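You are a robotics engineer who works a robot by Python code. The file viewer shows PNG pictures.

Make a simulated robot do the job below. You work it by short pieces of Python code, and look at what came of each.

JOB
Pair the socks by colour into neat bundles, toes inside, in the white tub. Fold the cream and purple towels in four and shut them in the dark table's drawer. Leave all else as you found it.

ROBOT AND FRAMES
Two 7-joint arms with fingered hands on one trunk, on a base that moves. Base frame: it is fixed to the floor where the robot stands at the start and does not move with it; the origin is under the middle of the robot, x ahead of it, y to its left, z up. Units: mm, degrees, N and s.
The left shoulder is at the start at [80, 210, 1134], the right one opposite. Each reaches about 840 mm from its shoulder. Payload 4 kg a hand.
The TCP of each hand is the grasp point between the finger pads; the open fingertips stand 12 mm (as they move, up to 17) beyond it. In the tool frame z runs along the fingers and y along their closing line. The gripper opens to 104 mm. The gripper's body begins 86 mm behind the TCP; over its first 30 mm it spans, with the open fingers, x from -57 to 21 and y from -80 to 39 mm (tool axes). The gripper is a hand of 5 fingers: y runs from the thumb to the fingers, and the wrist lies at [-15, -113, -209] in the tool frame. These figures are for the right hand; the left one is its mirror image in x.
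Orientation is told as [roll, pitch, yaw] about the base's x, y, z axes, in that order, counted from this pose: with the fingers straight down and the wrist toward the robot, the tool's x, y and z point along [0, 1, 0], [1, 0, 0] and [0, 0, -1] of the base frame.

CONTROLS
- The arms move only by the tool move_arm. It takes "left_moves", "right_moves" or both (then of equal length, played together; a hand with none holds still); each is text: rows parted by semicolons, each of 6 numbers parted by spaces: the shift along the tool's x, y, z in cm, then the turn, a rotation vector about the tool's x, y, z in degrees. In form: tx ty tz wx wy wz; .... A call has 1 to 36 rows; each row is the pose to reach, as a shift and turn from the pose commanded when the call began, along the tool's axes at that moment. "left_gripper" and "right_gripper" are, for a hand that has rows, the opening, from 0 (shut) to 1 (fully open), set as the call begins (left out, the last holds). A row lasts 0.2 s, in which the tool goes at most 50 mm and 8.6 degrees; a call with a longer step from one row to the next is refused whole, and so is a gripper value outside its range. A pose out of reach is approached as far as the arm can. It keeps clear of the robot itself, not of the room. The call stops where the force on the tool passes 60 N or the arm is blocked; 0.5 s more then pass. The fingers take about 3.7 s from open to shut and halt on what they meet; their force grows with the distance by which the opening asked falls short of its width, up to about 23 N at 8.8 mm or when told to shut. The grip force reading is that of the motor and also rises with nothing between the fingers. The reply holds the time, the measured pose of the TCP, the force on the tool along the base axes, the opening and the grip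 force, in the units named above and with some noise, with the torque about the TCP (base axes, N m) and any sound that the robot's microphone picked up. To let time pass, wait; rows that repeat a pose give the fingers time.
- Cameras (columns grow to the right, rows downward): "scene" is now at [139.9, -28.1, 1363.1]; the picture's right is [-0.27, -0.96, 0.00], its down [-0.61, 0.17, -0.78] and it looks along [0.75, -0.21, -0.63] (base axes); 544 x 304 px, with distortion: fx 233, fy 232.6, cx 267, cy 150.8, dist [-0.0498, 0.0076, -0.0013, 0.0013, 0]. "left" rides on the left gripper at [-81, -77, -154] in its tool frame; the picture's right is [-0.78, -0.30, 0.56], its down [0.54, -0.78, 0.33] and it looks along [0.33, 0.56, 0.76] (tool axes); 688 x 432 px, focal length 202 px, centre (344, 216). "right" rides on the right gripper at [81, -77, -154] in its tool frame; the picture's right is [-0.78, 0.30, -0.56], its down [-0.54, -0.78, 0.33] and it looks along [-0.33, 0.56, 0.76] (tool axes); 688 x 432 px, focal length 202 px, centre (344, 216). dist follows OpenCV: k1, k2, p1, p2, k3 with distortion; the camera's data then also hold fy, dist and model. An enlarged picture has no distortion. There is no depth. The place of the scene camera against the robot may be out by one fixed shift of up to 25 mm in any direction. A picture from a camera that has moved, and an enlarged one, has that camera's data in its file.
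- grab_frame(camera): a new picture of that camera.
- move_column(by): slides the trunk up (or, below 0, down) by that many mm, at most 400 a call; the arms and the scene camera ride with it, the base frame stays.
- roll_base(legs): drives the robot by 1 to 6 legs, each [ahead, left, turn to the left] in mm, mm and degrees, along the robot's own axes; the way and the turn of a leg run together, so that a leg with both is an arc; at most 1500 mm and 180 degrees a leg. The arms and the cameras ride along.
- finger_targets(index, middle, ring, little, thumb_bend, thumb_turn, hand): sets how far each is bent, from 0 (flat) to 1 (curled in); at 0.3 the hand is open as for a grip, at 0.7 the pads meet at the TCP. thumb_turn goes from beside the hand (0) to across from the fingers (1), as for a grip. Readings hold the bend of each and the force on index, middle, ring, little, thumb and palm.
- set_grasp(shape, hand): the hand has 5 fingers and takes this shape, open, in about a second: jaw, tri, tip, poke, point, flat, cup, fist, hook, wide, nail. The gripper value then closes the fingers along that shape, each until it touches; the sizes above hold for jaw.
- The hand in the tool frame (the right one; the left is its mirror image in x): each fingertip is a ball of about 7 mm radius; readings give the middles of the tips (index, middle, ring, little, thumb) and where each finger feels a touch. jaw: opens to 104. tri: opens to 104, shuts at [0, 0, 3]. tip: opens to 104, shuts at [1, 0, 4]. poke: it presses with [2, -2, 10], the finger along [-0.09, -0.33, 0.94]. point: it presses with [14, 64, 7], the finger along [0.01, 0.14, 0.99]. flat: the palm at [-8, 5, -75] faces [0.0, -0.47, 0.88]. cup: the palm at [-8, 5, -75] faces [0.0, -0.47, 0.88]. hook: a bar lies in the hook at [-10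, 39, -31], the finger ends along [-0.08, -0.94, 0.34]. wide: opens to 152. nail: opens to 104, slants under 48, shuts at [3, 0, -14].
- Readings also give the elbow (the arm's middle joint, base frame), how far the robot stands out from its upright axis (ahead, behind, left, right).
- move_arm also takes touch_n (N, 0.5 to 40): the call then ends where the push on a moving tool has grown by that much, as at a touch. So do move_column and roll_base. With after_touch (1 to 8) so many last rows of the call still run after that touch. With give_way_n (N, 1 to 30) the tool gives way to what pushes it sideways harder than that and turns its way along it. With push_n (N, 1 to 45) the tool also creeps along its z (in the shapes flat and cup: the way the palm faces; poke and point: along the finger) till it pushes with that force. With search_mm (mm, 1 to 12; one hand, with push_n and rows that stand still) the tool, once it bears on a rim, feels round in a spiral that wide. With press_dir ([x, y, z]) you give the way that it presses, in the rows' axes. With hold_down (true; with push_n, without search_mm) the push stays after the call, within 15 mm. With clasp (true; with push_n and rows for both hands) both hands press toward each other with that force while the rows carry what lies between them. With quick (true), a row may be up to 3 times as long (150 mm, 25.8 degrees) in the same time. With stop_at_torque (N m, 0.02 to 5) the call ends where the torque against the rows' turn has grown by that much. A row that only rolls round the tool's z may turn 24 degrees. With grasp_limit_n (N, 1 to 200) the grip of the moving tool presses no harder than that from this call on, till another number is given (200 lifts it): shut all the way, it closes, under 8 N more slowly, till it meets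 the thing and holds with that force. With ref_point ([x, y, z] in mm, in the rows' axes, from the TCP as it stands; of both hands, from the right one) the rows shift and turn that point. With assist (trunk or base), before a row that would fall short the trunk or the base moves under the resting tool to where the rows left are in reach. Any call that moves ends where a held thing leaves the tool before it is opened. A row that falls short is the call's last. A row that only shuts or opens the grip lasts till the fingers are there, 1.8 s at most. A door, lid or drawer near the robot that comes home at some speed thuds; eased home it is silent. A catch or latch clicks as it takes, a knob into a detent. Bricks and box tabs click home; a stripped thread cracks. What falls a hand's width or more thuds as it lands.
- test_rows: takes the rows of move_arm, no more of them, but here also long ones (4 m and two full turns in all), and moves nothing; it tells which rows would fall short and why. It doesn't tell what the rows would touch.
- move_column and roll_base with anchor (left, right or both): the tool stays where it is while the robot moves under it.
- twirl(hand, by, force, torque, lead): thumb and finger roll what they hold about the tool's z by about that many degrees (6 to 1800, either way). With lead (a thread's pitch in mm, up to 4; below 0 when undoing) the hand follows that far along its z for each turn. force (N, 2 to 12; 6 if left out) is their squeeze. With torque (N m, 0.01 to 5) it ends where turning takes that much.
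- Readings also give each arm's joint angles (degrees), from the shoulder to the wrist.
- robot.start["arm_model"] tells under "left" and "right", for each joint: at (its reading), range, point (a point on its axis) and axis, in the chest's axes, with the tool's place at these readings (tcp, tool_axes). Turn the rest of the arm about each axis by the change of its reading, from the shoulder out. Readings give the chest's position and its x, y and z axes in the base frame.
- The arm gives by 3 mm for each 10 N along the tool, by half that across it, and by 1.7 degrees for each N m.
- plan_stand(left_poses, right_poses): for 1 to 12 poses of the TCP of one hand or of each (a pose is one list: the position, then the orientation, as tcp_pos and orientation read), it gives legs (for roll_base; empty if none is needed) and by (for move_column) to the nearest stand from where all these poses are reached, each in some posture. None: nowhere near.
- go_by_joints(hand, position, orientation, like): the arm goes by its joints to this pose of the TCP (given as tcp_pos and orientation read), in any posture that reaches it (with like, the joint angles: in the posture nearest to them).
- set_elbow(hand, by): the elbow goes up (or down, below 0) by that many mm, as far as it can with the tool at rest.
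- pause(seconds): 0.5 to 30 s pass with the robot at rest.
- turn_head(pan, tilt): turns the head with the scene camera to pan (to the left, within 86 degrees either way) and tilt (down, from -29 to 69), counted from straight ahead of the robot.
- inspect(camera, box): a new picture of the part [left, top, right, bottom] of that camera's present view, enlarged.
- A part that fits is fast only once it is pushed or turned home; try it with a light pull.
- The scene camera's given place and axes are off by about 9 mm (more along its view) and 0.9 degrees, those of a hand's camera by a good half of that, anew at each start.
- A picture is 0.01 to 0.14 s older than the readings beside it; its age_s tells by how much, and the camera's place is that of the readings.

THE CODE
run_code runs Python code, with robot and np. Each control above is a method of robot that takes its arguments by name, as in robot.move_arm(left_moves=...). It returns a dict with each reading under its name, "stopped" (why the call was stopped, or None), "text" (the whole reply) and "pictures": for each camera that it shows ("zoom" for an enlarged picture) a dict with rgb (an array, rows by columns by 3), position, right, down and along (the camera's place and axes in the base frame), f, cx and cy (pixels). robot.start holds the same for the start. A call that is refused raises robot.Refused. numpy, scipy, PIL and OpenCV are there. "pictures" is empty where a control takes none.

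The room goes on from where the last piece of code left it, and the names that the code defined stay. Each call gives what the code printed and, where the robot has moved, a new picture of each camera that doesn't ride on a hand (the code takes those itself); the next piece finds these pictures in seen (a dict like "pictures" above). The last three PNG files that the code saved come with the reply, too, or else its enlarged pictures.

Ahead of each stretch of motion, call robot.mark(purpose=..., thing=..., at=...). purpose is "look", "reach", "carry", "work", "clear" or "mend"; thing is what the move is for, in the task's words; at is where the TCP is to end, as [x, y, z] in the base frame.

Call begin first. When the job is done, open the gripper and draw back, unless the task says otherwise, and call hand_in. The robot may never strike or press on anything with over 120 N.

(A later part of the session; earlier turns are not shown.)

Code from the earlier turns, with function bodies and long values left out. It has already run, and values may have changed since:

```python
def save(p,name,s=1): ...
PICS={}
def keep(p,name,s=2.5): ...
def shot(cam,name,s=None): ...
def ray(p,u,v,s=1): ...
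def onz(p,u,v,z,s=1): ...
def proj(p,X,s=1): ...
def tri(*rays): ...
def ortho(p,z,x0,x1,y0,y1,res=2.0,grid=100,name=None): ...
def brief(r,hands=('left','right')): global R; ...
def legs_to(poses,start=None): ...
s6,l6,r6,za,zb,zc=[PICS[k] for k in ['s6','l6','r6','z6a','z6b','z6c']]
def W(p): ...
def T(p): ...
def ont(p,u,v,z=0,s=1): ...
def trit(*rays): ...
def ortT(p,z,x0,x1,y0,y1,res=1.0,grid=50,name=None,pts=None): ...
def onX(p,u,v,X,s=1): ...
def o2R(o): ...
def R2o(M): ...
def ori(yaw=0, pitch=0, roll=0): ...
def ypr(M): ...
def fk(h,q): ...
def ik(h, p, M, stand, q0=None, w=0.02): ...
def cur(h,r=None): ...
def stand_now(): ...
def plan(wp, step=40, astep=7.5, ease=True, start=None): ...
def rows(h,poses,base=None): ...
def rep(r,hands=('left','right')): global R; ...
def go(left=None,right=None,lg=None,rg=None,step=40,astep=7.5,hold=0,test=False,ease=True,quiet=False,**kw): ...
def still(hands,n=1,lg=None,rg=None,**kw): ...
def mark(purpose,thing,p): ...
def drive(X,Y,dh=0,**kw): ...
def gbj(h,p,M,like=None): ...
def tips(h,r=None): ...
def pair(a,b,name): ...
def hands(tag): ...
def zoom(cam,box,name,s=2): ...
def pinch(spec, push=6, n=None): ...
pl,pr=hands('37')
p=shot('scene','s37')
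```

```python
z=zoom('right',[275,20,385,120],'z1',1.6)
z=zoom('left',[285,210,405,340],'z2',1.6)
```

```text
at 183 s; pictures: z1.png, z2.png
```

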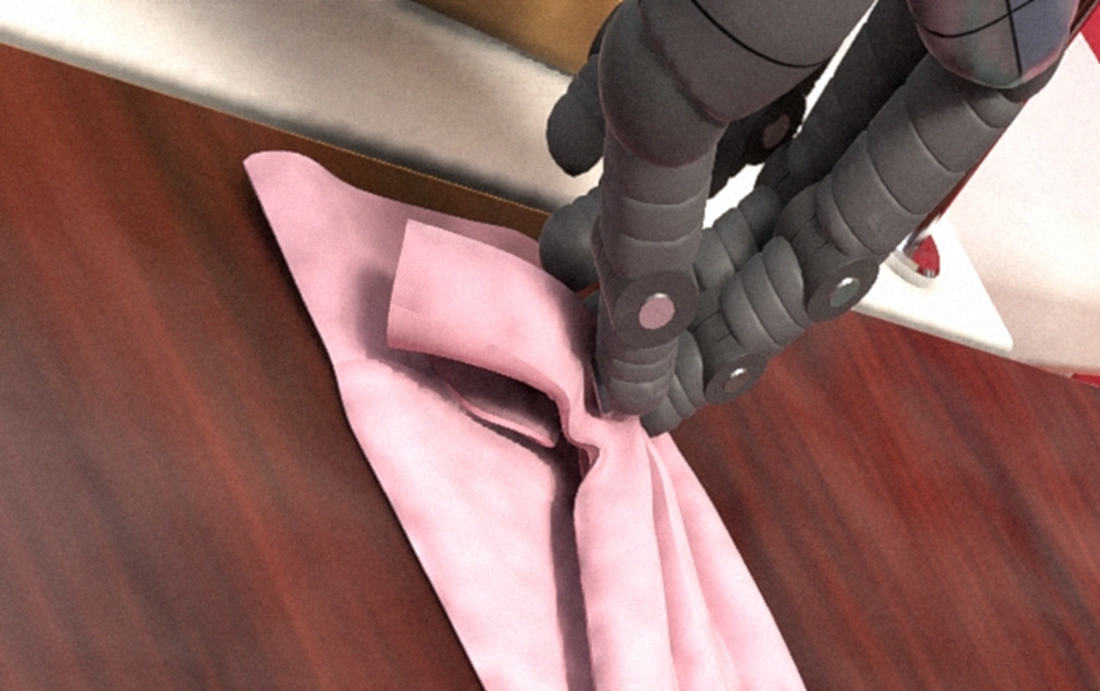

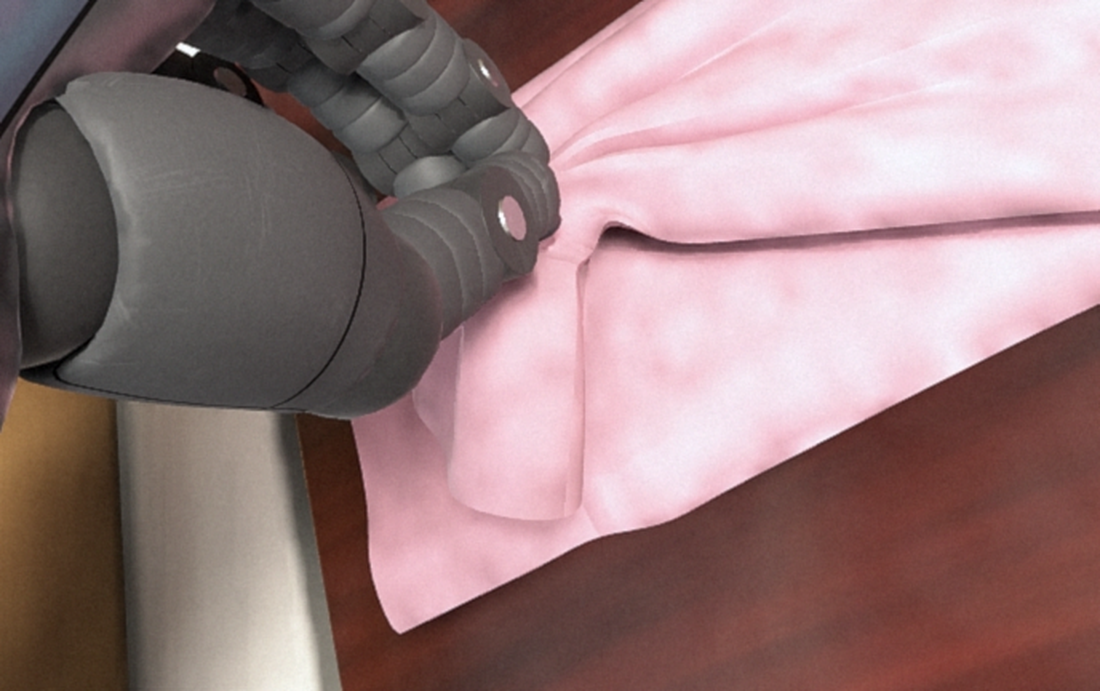

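```python
mark('clear','pink sock',(205,325,52))
go(left=[((207,316,52),ori(0))],right=[((88,96,48),ori(38))],step=15)
go(left=[((203,322,53),ori(0))],right=[((72,81,48),ori(38))],lg=0.5,rg=0.6,step=4,ease=False,hold=3)
pl,pr=hands('38')
z=zoom('right',[265,10,395,130],'z1',1.6)
z=zoom('right',[240,170,420,370],'z2',1.6)
```

```text
t 184.1 stopped: None stand [-223.4   21.1  434.7    0.5]
  left [207.5 315.6  51.6] ypr [ 0.  -0.3 -0. ] F [-0.7 -0.9 -2. ] w 1.2 gf 22.9 ff [0.0, 0.0, 0.1, 0.0, 0.0, 0.1] 
      q [14.6, 1.4, 7.8, 109.9, 13.5, -77.1, -21.7] elb [-158.  224.  134.]
  right [87.5 95.5 48.1] ypr [37.8 -0.1  0.2] F [-0.2 -0.1 -0.3] w 0.0 gf 23.0 ff [0.0, 0.0, 0.0, 0.1, 0.0, 0.1] 
      q [3.9, -0.8, -56.6, 110.7, -9.8, -74.4, 14.6] elb [-160. -205.  135.]
  >> left joints allow a turn about the tool's z of: [200.0, -100.0] | right joints allow a turn about the tool's z of: [60.0, -220.0]
t 186.3 stopped: None stand [-223.9   21.   434.8    0.5]
  left [203.1 322.2  53.1] ypr [0.  0.2 0. ] F [-0.4  0.7  0.3] w 51.5 gf 0.0 ff [0.1, 0.0, 0.0, 0.0, 0.0, 0.1] 
      q [15.5, 1.0, 8.7, 110.5, 14.8, -77.2, -23.3] elb [-160.  224.  135.]
  right [72.1 81.  48.2] ypr [37.8 -0.1  0.1] F [ 0.  -0.7 -0.1] w 61.6 gf 0.0 ff [0.0, 0.0, 0.0, 0.1, 0.0, 0.0] 
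      q [4.5, -8.1, -53.8, 114.4, -12.6, -72.8, 9.1] elb [-200. -202.  140.]
  >> left joints allow a turn about the tool's z of: [200.0, -140.0] | right joints allow a turn about the tool's z of: [60.0, -230.0]
at 186 s; pictures: scene, h38.png, z1.png, z2.png
```

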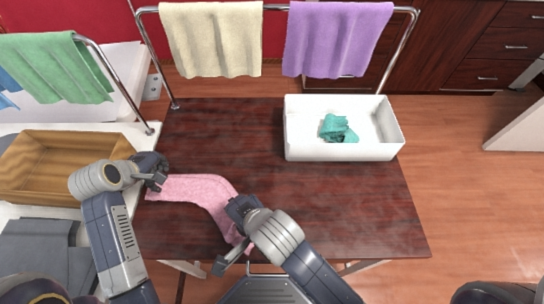

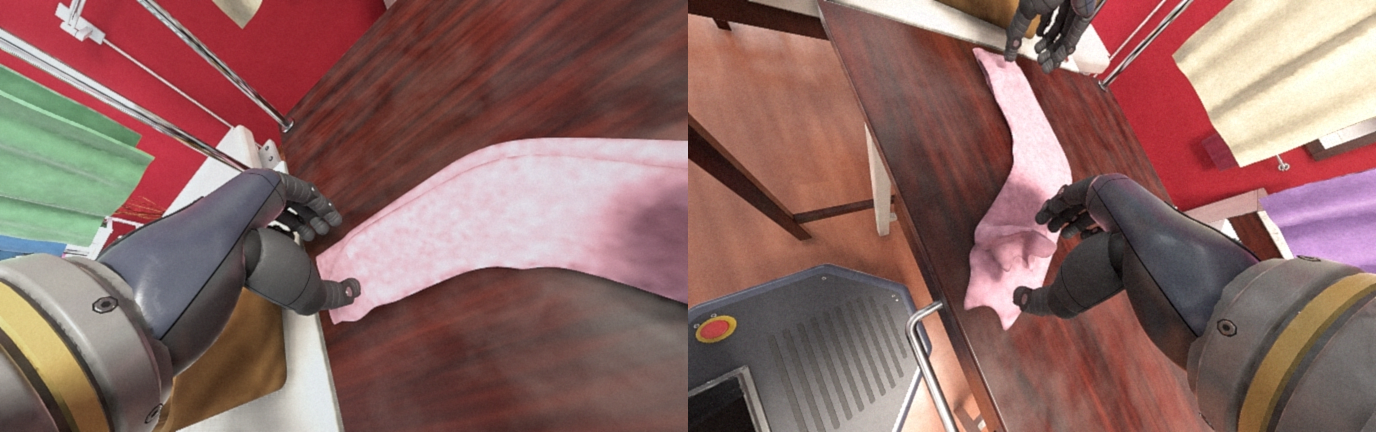

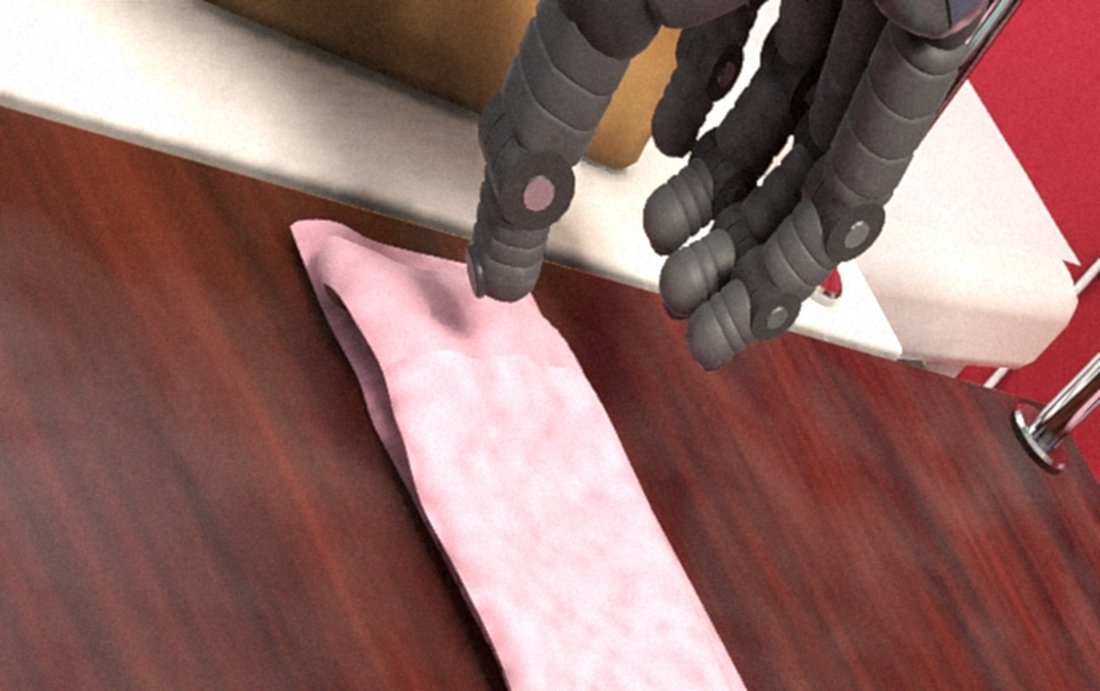

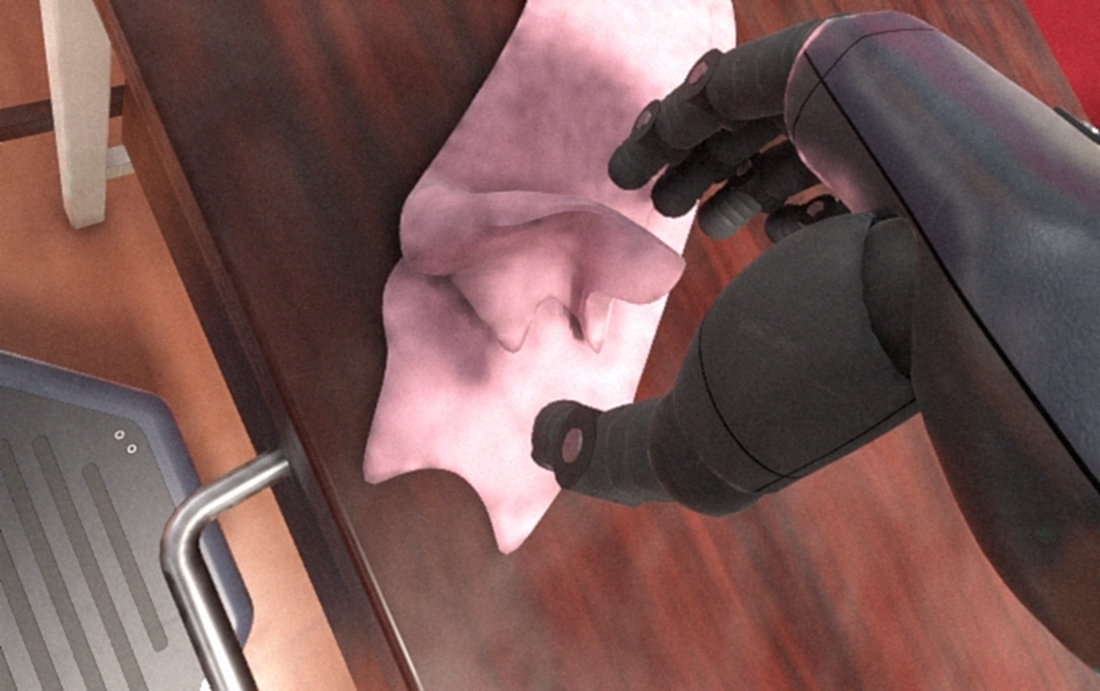

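```python
s35=PICS['s35']; s7=PICS['s7']
print('box far',trit(ray(s6,333,281,2.5),ray(s35,305,329,2.5),ray(s7,322,303,2.5)))
print('box near',trit(ray(s6,262,374,2.5),ray(s35,222,488,2.5)))
print('box base',ont(s35,343,388,0,2.5),ont(s35,283,520,0,2.5))
for st in [stand_now(),(-255,85,434,0)]:
  print(st)
  for h,pp,M in [('left',(205,385,100),ori(-60)),('left',(203,350,15),ori(-85)),('left',(203,310,78),ori(-85)),('left',(203,310,78),ori(-75)),('right',(70,80,15),ori(38)),('right',(200,245,45),ori(83))]:
    q,e,pts=ik(h,pp,M,st,R[h+'_joint angles']); print(h,pp,q.round(0),round(e,1),pts[3].round(0),pts[5].round(0))
pair(ortT(PICS['l38'],6,100,330,150,450,0.45),ortT(PICS['r38'],6,-20,210,0,300,0.45),'o1.png')
```

```text
box far (array([338.7, 459.9, 103.9]), [1.3, 2.2, 2.1])
box near (array([131.6, 461.4, 109.2]), [4.2, 4.2])
box base [325.2 455.1   0. ] [140.7 468.    0. ]
(np.float64(-223.85230736377537), np.float64(21.043395351364026), np.float64(434.79999999999995), 0.5)
left (205, 385, 100) [  49.   31.  -13.   83.   48. -112.  -79.] 0.0 [-58. 339. 169.] [161. 491. 309.]
left (203, 350, 15) [  37.   29.   -6.   68.   39. -112. -107.] 0.0 [-43. 311. 164.] [208. 464. 224.]
left (203, 310, 78) [  50.   32.  -32.   81.   57. -112.  -88.] 0.0 [-60. 349. 173.] [208. 424. 287.]
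left (203, 310, 78) [  43.   27.  -19.   86.   49. -112.  -83.] 0.0 [-63. 317. 159.] [188. 423. 287.]
right (70, 80, 15) [  4. -13. -50. 110. -14. -65.   6.] 0.0 [-221. -201.  144.] [-10.  -2. 224.]
right (200, 245, 45) [-24.  43. -36.  59.  42. -63. -31.] 0.0 [  40. -119.  205.] [201. 131. 254.]
(-255, 85, 434, 0)
left (205, 385, 100) [  27.   29.    5.   87.   38. -111.  -76.] 0.0 [-60. 350. 162.] [161. 491. 309.]
left (203, 350, 15) [  24.   28.    0.   70.   37. -108. -100.] 0.0 [-60. 344. 161.] [208. 464. 224.]
left (203, 310, 78) [  27.   30.  -11.   81.   46. -112.  -85.] 0.0 [-58. 356. 164.] [208. 424. 287.]
left (203, 310, 78) [  19.   26.    1.   86.   40. -110.  -80.] 0.0 [-66. 331. 156.] [188. 423. 287.]
right (70, 80, 15) [  8. -16. -36. 114.  -2. -64. -13.] 0.0 [-274. -125.  150.] [-10.  -2. 224.]
right (200, 245, 45) [-15.  41. -36.  64.  45. -68. -39.] 0.0 [  5. -90. 195.] [201. 131. 254.]
at 186 s; pictures: o1.png
```

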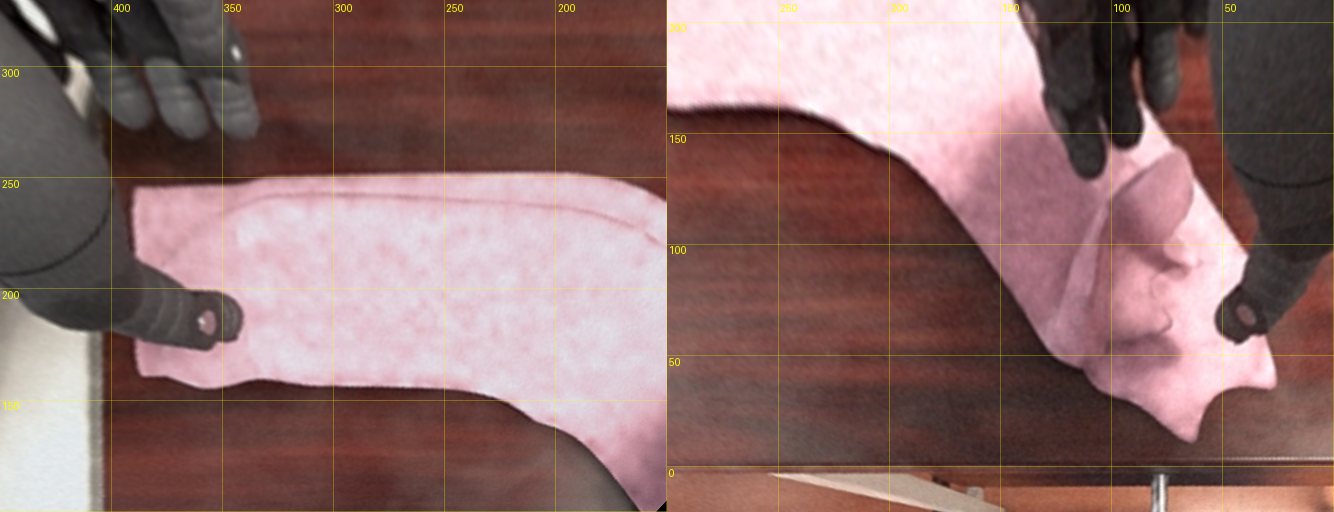

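```python
mark('reach','pink socks',(72,80,16))
go(left=[((204,345,88),ori(-25)),((205,372,100),ori(-66))],right=[((72,80,38),ori(38)),((72,80,20),None)],lg=0.55,step=25)
mark('work','pink socks',(92,96,16))
pinch({'right':(20,16,0)})
mark('work','pink socks',(142,140,84))
go(right=[((98,101,42),ori(38)),((117,116,70),ori(42)),((143,140,86),ori(50))],step=22)
pl,pr=hands('39')
z=zoom('left',[270,30,440,260],'z1',1.6)
z=zoom('right',[240,150,420,350],'z2',1.6)
```

```text
t 188.9 stopped: None stand [-223.4   21.5  434.1    0.5]
  left [204.4 372.2  99.6] ypr [-65.9   0.3  -0.3] F [ 0.8  0.3 -0.1] w 56.2 gf 0.1 ff [0.0, 0.0, 0.1, 0.0, 0.0, 0.1] 
      q [44.0, 31.6, -8.3, 82.9, 46.0, -115.7, -82.9] elb [-48. 331. 168.]
  right [72.6 80.2 19.9] ypr [38.3  0.1 -0.1] F [ 0.7 -0.3  0.6] w 61.6 gf 0.1 ff [0.1, 0.0, 0.0, 0.0, 0.0, 0.0] 
      q [6.5, -12.5, -52.2, 110.7, -13.3, -65.7, 4.9] elb [-223. -197.  144.]
  >> left joints allow a turn about the tool's z of: [120.0, -160.0] | right joints allow a turn about the tool's z of: [70.0, -230.0]
t 189.9 stopped: None stand [-223.9   21.4  434.2    0.5]
  right [72.5 80.5 15.7] ypr [38.3  0.5 -0.2] F [ 1.4 -1.1  5. ] w 61.6 gf 0.0 ff [0.0, 0.0, 0.0, 0.0, 0.0, 0.0] 
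      q [6.4, -13.3, -51.5, 110.1, -13.5, -64.1, 4.5] elb [-227. -197.  145.]
  >> right joints allow a turn about the tool's z of: [30.0, -230.0]
t 193.1 stopped: None stand [-223.8   21.6  434.1    0.5]
  right [93.  96.8 16. ] ypr [38.3  0.3 -0.1] F [-0.2 -1.4  5.3] w 0.0 gf 23.2 ff [0.1, 0.0, 0.0, 0.0, 0.0, 0.0] 
      q [6.5, -4.2, -56.0, 105.8, -10.6, -66.7, 11.2] elb [-179. -202.  136.]
  >> right joints allow a turn about the tool's z of: [70.0, -220.0]
t 195.0 stopped: None stand [-222.7   21.8  434.1    0.5]
  right [142.6 139.7  83.9] ypr [49.7 -0.3  0. ] F [ 0.1 -1.6  0.5] w 0.0 gf 23.1 ff [0.0, 0.0, 0.1, 0.0, 0.1, 0.0] 
      q [-2.3, 24.4, -55.1, 100.9, 12.8, -78.0, 13.6] elb [ -31. -200.  156.]
  >> right joints allow a turn about the tool's z of: [80.0, -190.0]
at 195 s; pictures: scene, h39.png, z1.png, z2.png
```

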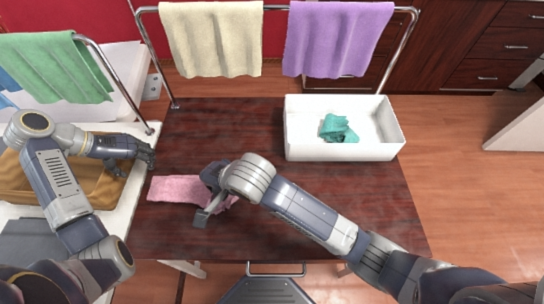

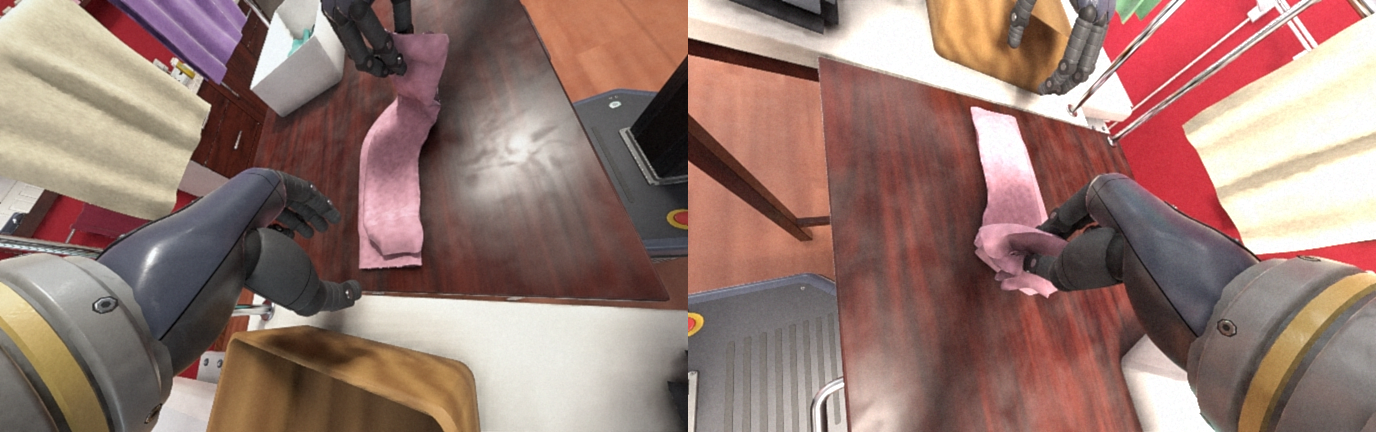

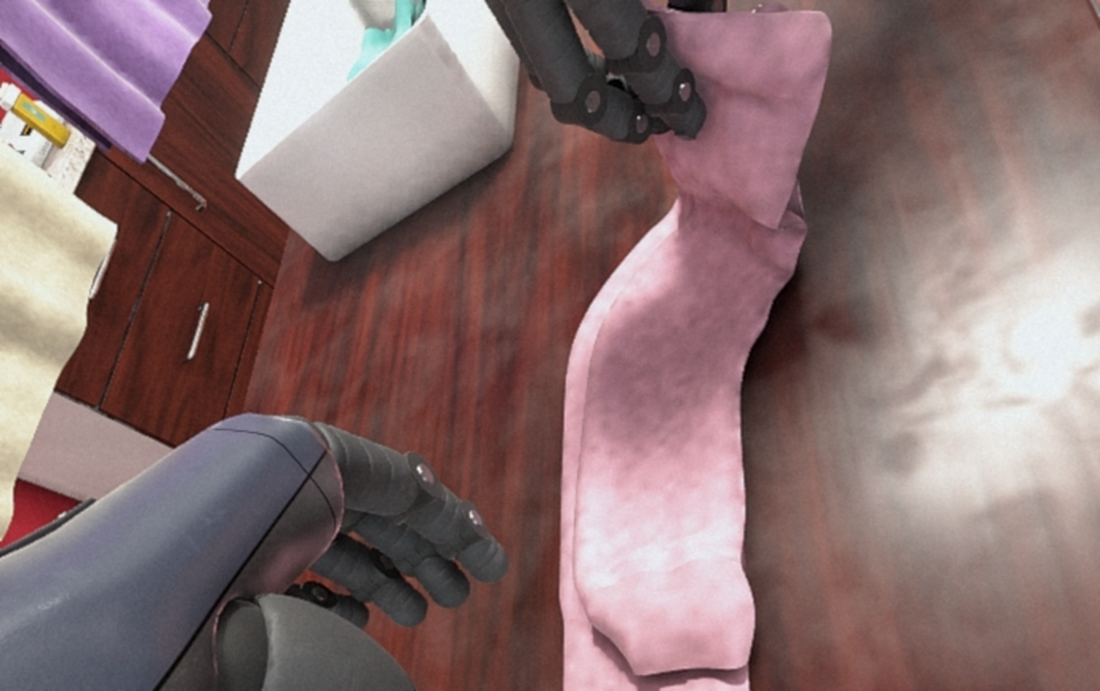

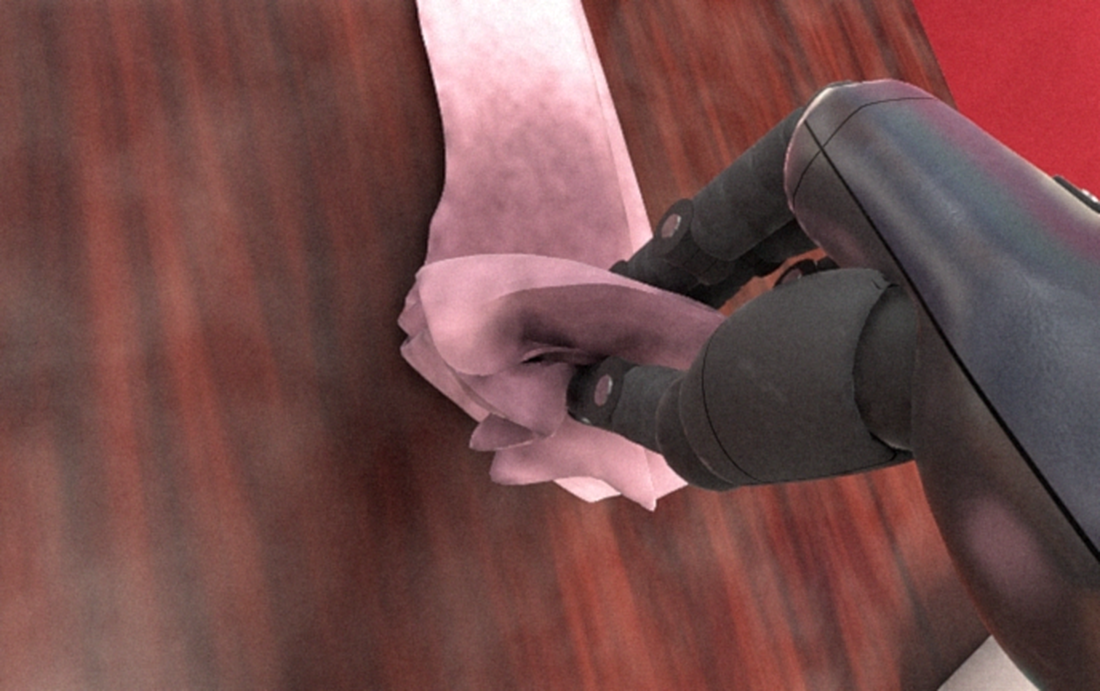

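```python
mark('work','pink socks',(194,244,42))
go(right=[((168,178,92),ori(62)),((190,222,70),ori(78)),((194,244,42),ori(86))],left=[((203,378,98),ori(-66)),((202,383,96),None),((201,386,94),None)],step=20)
pl,pr=hands('40')
z=zoom('left',[300,60,450,280],'z1',1.6)
z=zoom('right',[220,130,400,420],'z2',1.6)
pair(ortT(pl,8,100,330,100,420,0.48),ortT(pr,8,100,330,100,420,0.48),'o1.png')
```

```text
t 197.4 stopped: None stand [-222.5   22.2  435.1    0.5]
  left [201.5 385.9  93.9] ypr [-66.2   0.1   0.2] F [-1.4  0.   0.1] w 56.2 gf 0.0 ff [0.1, 0.1, 0.1, 0.0, 0.1, 0.0] 
      q [45.5, 31.8, -8.1, 81.4, 45.3, -115.6, -86.0] elb [-50. 334. 170.]
  right [194.3 244.3  41.7] ypr [86.  -0.1 -0.1] F [ 0.8 -1.3  1. ] w 0.0 gf 23.3 ff [0.0, 0.0, 0.1, 0.1, 0.1, 0.0] 
      q [-18.0, 47.4, -51.8, 59.1, 52.6, -59.3, -29.9] elb [  62. -138.  223.]
  >> left joints allow a turn about the tool's z of: [120.0, -290.0] | right joints allow a turn about the tool's z of: [130.0, -50.0]
at 198 s; pictures: scene, z1.png, z2.png, o1.png
```

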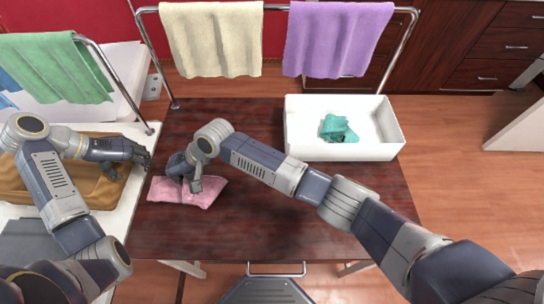

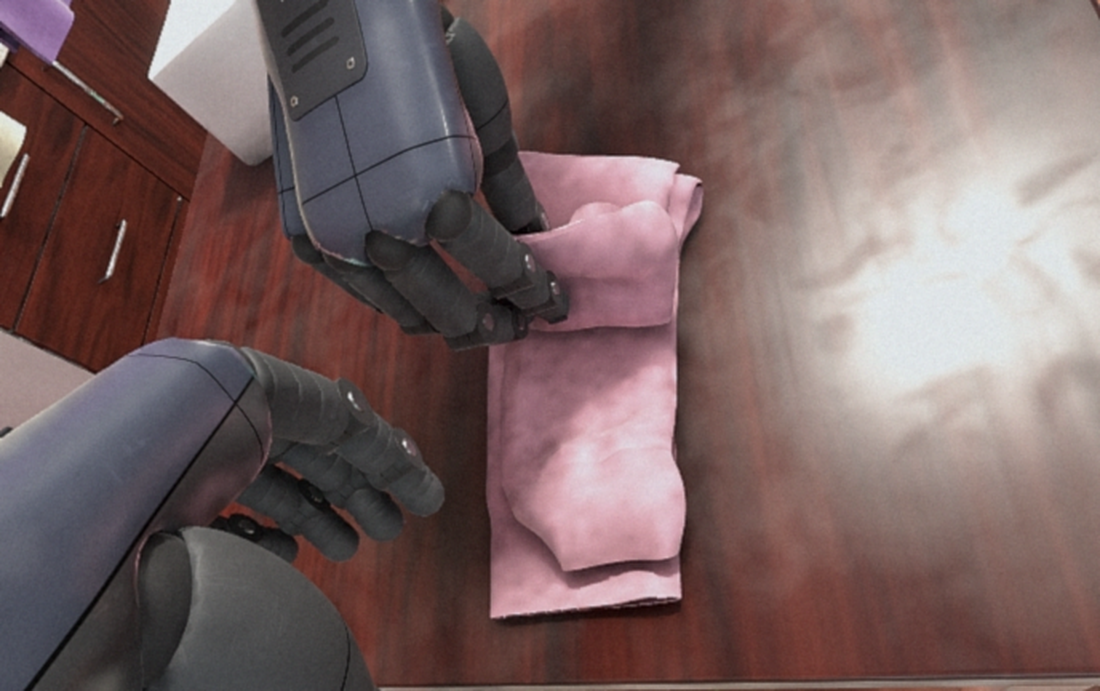

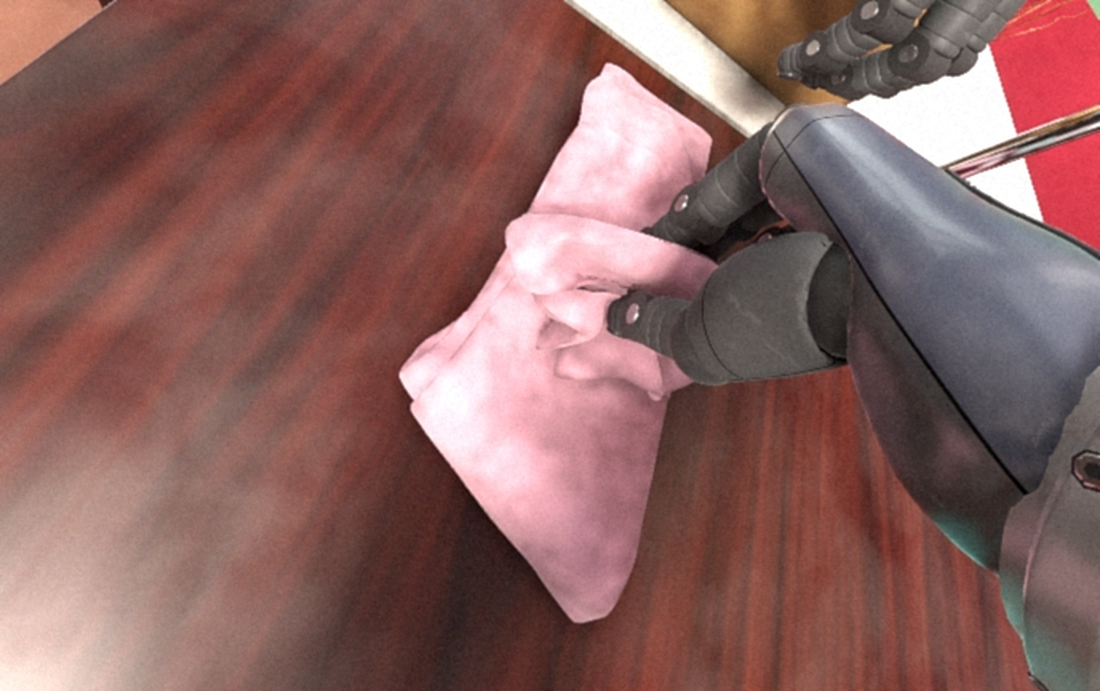

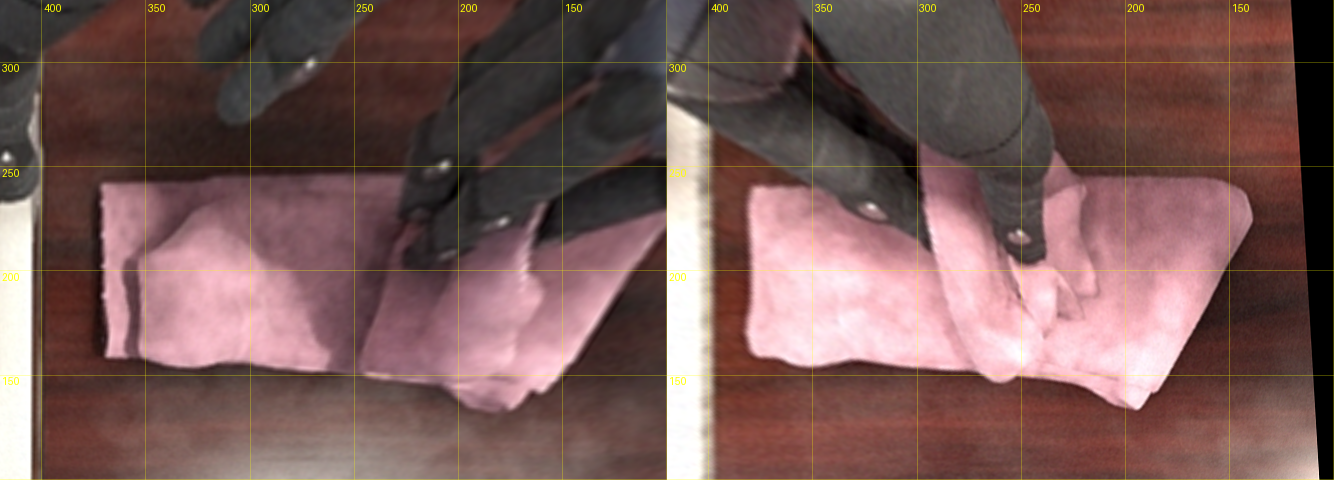

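```python
mark('clear','pink socks',(195,90,115))
go(right=[((194,243,39),ori(86))],rg=0.33,hold=5)
go(right=[((194,243,78),ori(86)),((195,175,112),ori(86)),((195,80,115),ori(86))],left=[((201,384,93),ori(-67)),((199,360,80),ori(-76)),((197,334,48),ori(-85))],step=28,lg=0.52)
pl,pr=hands('41')
z=zoom('scene',[130,155,250,225],'z2',2)
ortT(pl,5,100,330,100,420,0.48,50,'o1.png');
```

```text
t 199.8 stopped: None stand [-222.4   22.1  435.1    0.5]
  right [194.3 243.   38.8] ypr [86.  -0.1 -0.1] F [ 0.7 -0.6  1.3] w 35.1 gf 0.1 ff [0.0, 0.1, 0.0, 0.0, 0.0, 0.1] 
      q [-17.9, 47.1, -51.8, 59.0, 52.6, -59.0, -30.1] elb [  61. -139.  222.]
  >> right joints allow a turn about the tool's z of: [130.0, -50.0]
t 202.3 stopped: None stand [-222.5   21.3  434.7    0.5]
  left [197.  333.5  47.9] ypr [-84.9  -0.2   0.1] F [-0.6  1.4  0.6] w 55.0 gf 0.0 ff [0.0, 0.0, 0.1, 0.0, 0.0, 0.1] 
      q [45.1, 29.1, -19.8, 77.4, 47.7, -113.6, -97.4] elb [-60. 327. 163.]
  right [194.9  79.6 115. ] ypr [86.   0.  -0.1] F [ 0.1 -0.1  1.3] w 35.1 gf 0.0 ff [0.0, 0.0, 0.0, 0.0, 0.0, 0.1] 
      q [12.2, 38.4, -52.5, 91.0, 54.4, -82.9, -35.3] elb [  25. -242.  192.]
  >> left joints allow a turn about the tool's z of: [110.0, -180.0] | right joints allow a turn about the tool's z of: [110.0, -150.0]
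at 202 s; pictures: scene, h41.png, z2.png, o1.png
```

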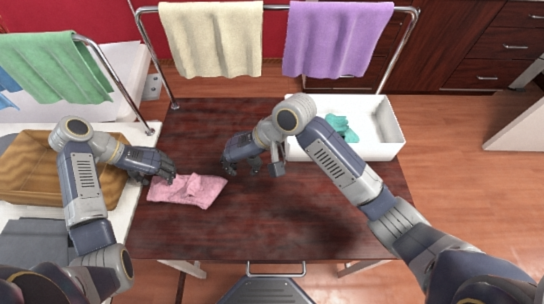

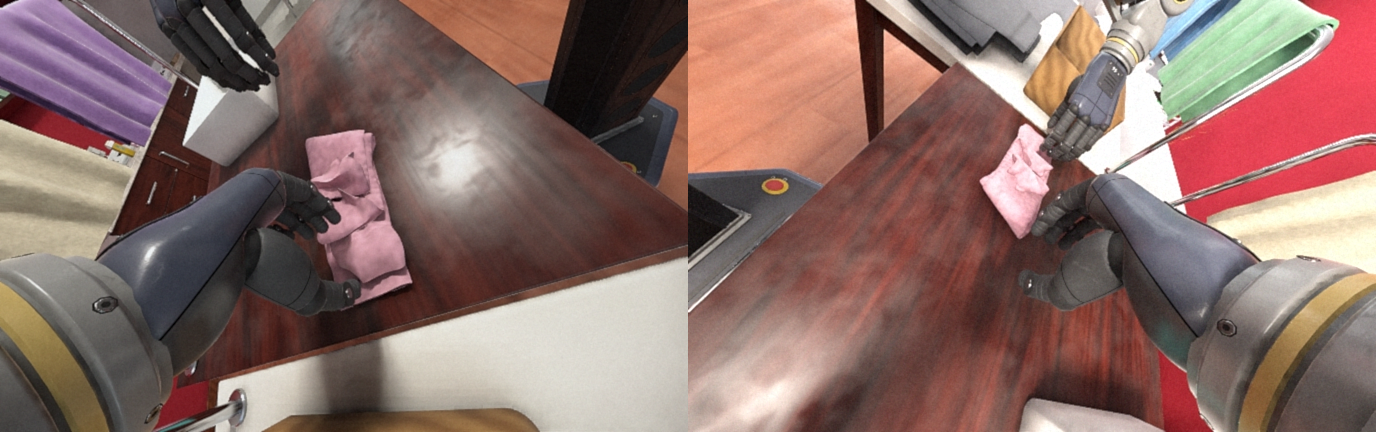

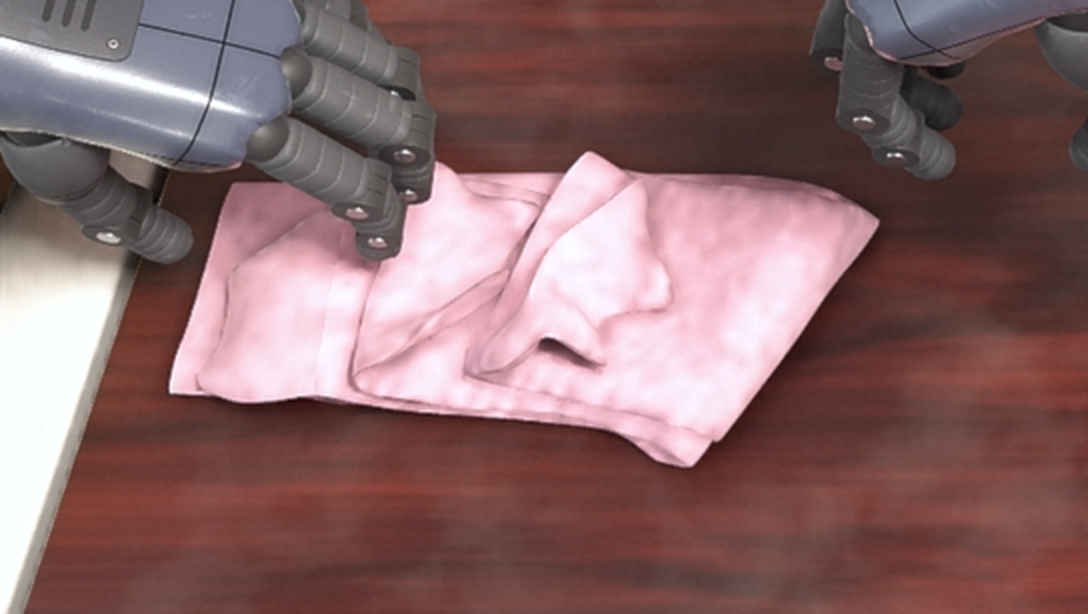

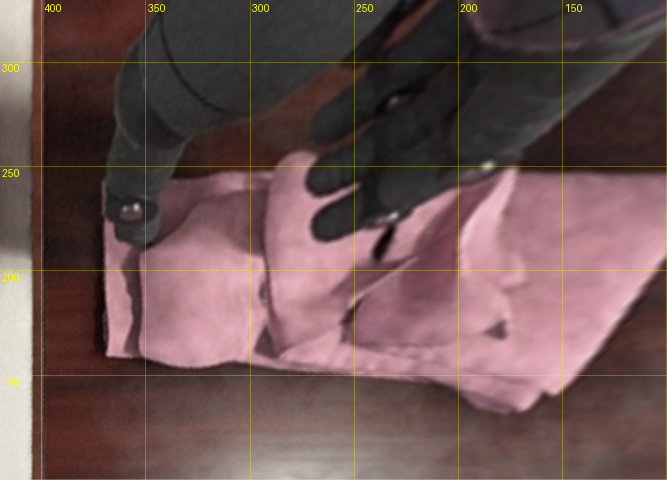

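```python
z=PICS['z2']
ortT(z,10,110,300,110,410,0.3,25,'o1.png',pts=tips('left'))
zoom('left',[280,110,440,320],'z1',1.8);
```

```text
Traceback (most recent call last):
  File "code58", line 3, in <module>
    ortT(z,10,110,300,110,410,0.3,25,'o1.png',pts=tips('left'))
    ~~~~^^^^^^^^^^^^^^^^^^^^^^^^^^^^^^^^^^^^^^^^^^^^^^^^^^^^^^^
  File "code14", line 23, in ortT
    for q in (pts or []):
              ^^^^^^^^^
ValueError: The truth value of an array with more than one element is ambiguous. Use a.any() or a.all()
at 202 s; pictures: none, as the robot has not moved
```

```python
ortT(z,10,110,300,110,410,0.3,25,'o1.png',pts=list(tips('left')))
zoom('left',[280,110,440,320],'z1',1.8);
```

```text
at 202 s; pictures: o1.png, z1.png
```

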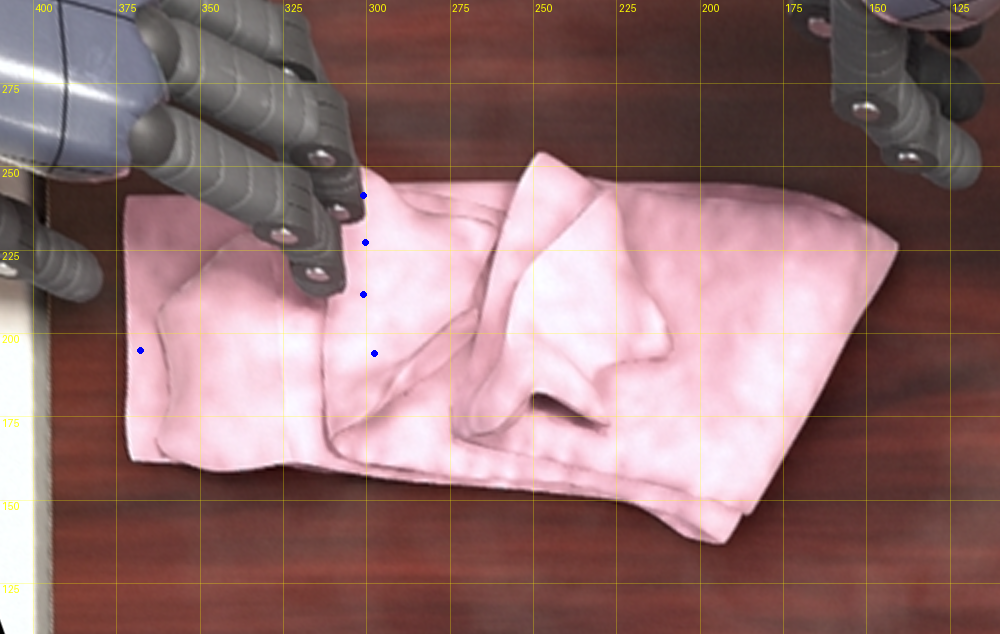

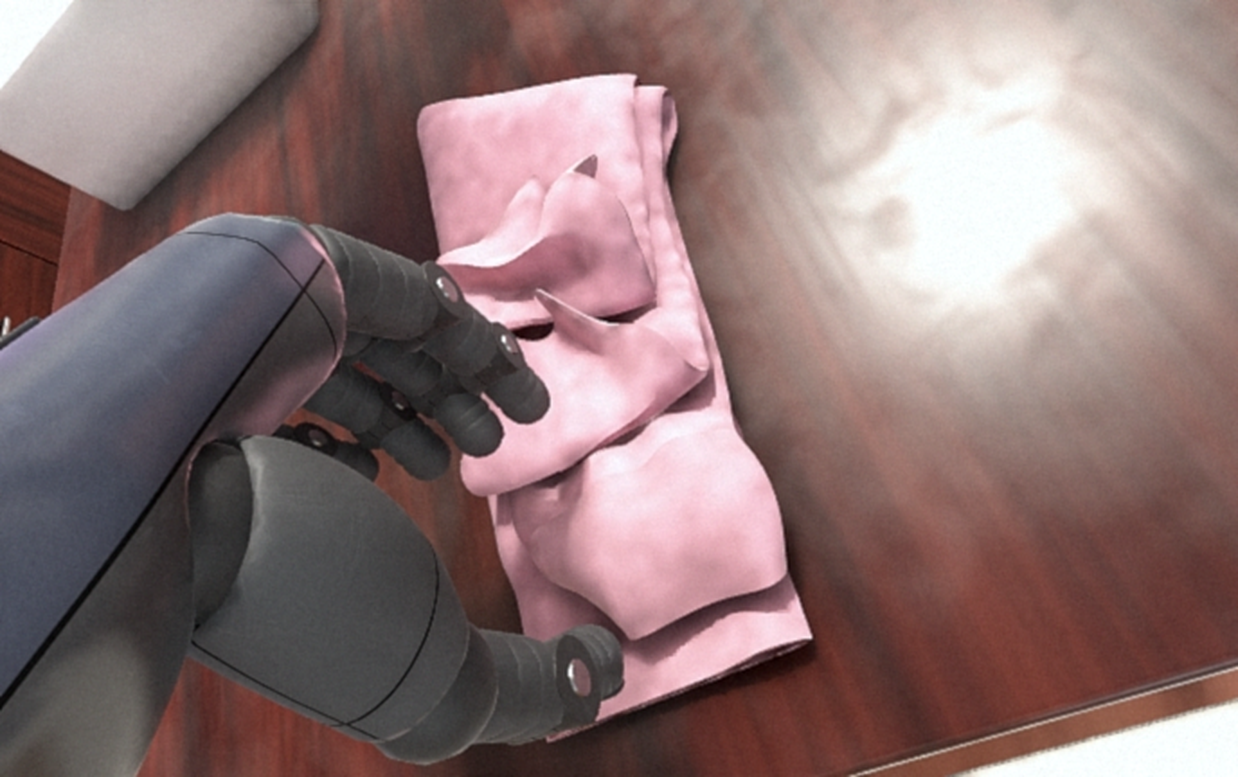

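```python
mark('reach','pink socks',(197,333,19))
go(left=[((197,342,46),ori(-88)),((197,344,34),None),((197,344,21),None)],lg=0.28,step=7)
p,M=cur('left')
r=robot.move_arm(left_moves=rows('left',[(np.array([197,344-11.5*min(1,(i+1)/4),20.5]),M) for i in range(5)]),left_gripper=0.5); rep(r,['left'])
mark('work','pink socks',(197,314,16))
pinch({'left':(0,-16,0)})
mark('work','pink socks',(198,290,60))
go(left=[((197,310,40),ori(-88)),((198,290,62),None)],step=16)
pl,pr=hands('42')
z=zoom('left',[280,130,440,340],'z1',1.6)
z=zoom('scene',[130,155,250,225],'z2',2)
```

```text
t 204.0 stopped: None stand [-222.5   21.3  434.7    0.5]
  left [196.2 344.   21.4] ypr [-87.9  -0.    0. ] F [-1.   0.8  0.5] w 30.0 gf 0.0 ff [0.0, 0.0, 0.0, 0.0, 0.0, 0.0] 
      q [45.9, 29.7, -20.9, 71.3, 46.5, -111.6, -104.1] elb [-60. 331. 165.]
  >> left joints allow a turn about the tool's z of: [100.0, -200.0]
t 205.4 stopped: None stand [-222.5   21.3  434.7    0.5]
  left [197.8 332.1  20.5] ypr [-88.  -0.   0.] F [-0.1  1.9  0.5] w 51.5 gf 0.0 ff [0.1, 0.0, 0.0, 0.0, 0.0, 0.0] 
      q [44.8, 28.7, -21.1, 72.5, 46.5, -111.0, -102.8] elb [-61. 327. 163.]
  >> left joints allow a turn about the tool's z of: [110.0, -190.0]
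t 206.9 stopped: None stand [-222.8   21.2  434.7    0.5]
  left [197.6 332.5  16.1] ypr [-87.9   0.2   0.1] F [1.6 2.4 3.6] w 51.5 gf 0.0 ff [0.0, 0.0, 0.0, 0.1, 0.1, 0.1] 
      q [44.9, 28.5, -21.0, 71.7, 46.5, -110.3, -103.5] elb [-62. 326. 162.]
  >> left joints allow a turn about the tool's z of: [110.0, -200.0]
t 210.2 stopped: None stand [-223.3   20.9  434.7    0.5]
  left [197.1 316.5  16.5] ypr [-88.   -0.    0.1] F [-1.9  0.2  6.4] w 0.0 gf 23.0 ff [0.1, 0.0, 0.1, 0.0, 0.0, 0.0] 
      q [43.6, 27.0, -21.4, 74.0, 46.4, -109.8, -101.5] elb [-65. 319. 159.]
  >> left joints allow a turn about the tool's z of: [110.0, -190.0]
t 212.4 stopped: None stand [-222.4   21.2  434.7    0.5]
  left [198.2 290.2  59.1] ypr [-87.9  -0.1   0. ] F [-0.   1.3  0.2] w 0.0 gf 22.9 ff [0.0, 0.0, 0.1, 0.1, 0.0, 0.0] 
      q [40.4, 27.3, -20.7, 82.2, 48.9, -114.1, -92.6] elb [-59. 315. 160.]
  >> left joints allow a turn about the tool's z of: [120.0, -170.0]
at 213 s; pictures: scene, h42.png, z1.png, z2.png
```

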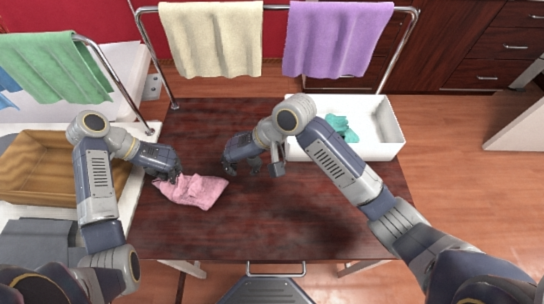

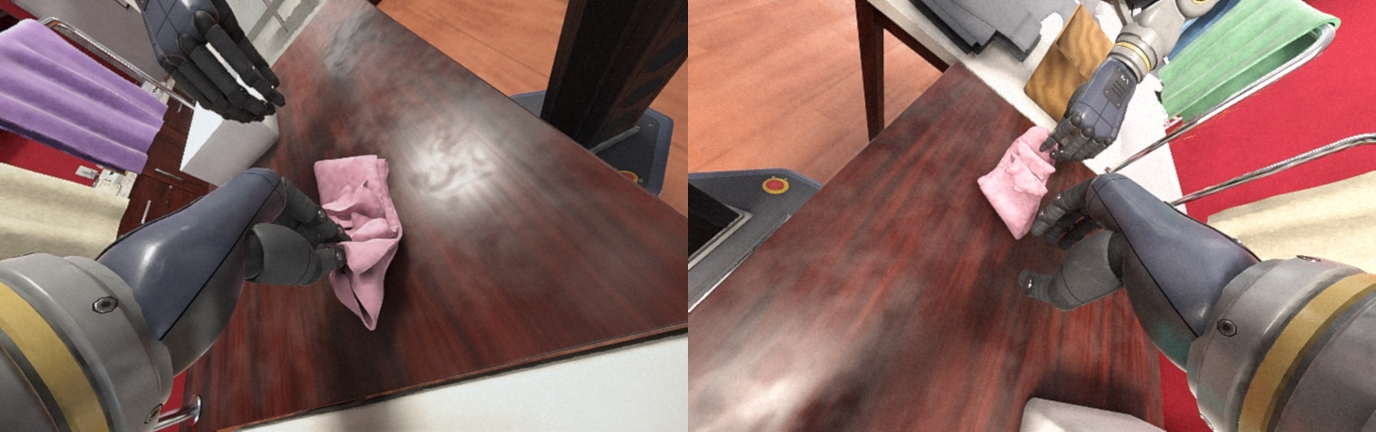

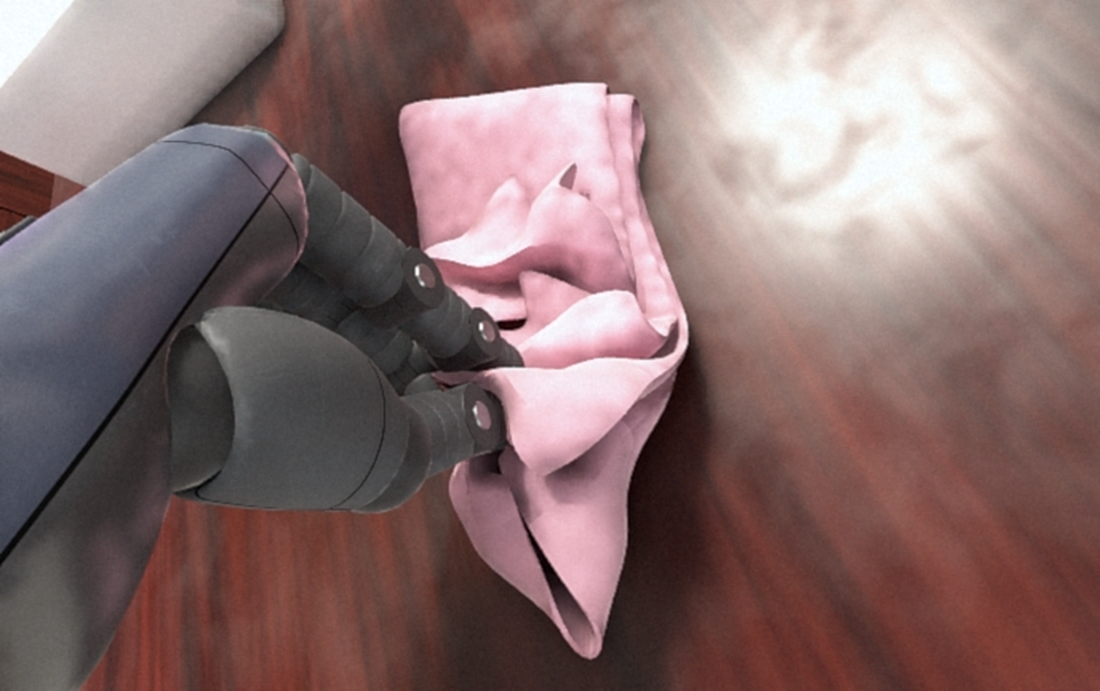

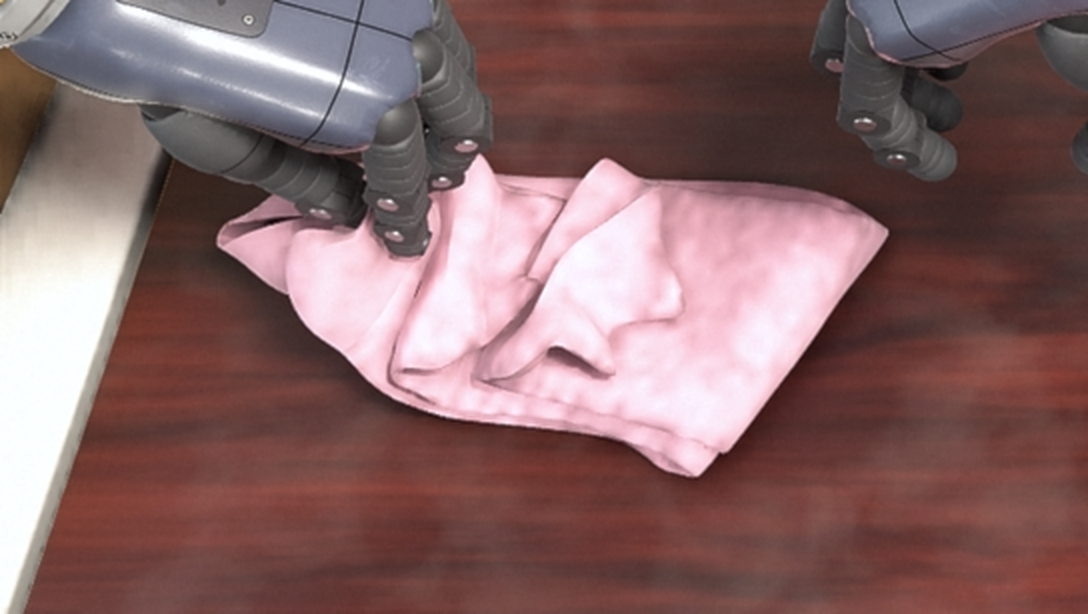

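```python
mark('work','pink socks',(197,212,54))
go(left=[((198,262,72),ori(-88)),((197,232,68),None),((197,212,54),None)],step=15)
pl,pr=hands('43')
z=zoom('left',[280,130,440,340],'z1',1.6)
z=zoom('right',[260,100,390,250],'z3',1.6)
z=zoom('scene',[130,155,250,225],'z2',2)
```

```text
t 215.1 stopped: None stand [-222.5   21.   434.7    0.5]
  left [196.8 211.5  54. ] ypr [-88.2   0.2  -0.2] F [0.7 0.2 1.7] w 0.0 gf 22.9 ff [0.1, 0.0, 0.0, 0.0, 0.0, 0.0] 
      q [32.3, 22.2, -23.1, 88.2, 48.2, -108.5, -83.5] elb [-69. 289. 150.]
  >> left joints allow a turn about the tool's z of: [130.0, -160.0]
at 215 s; pictures: scene, z1.png, z3.png, z2.png
```

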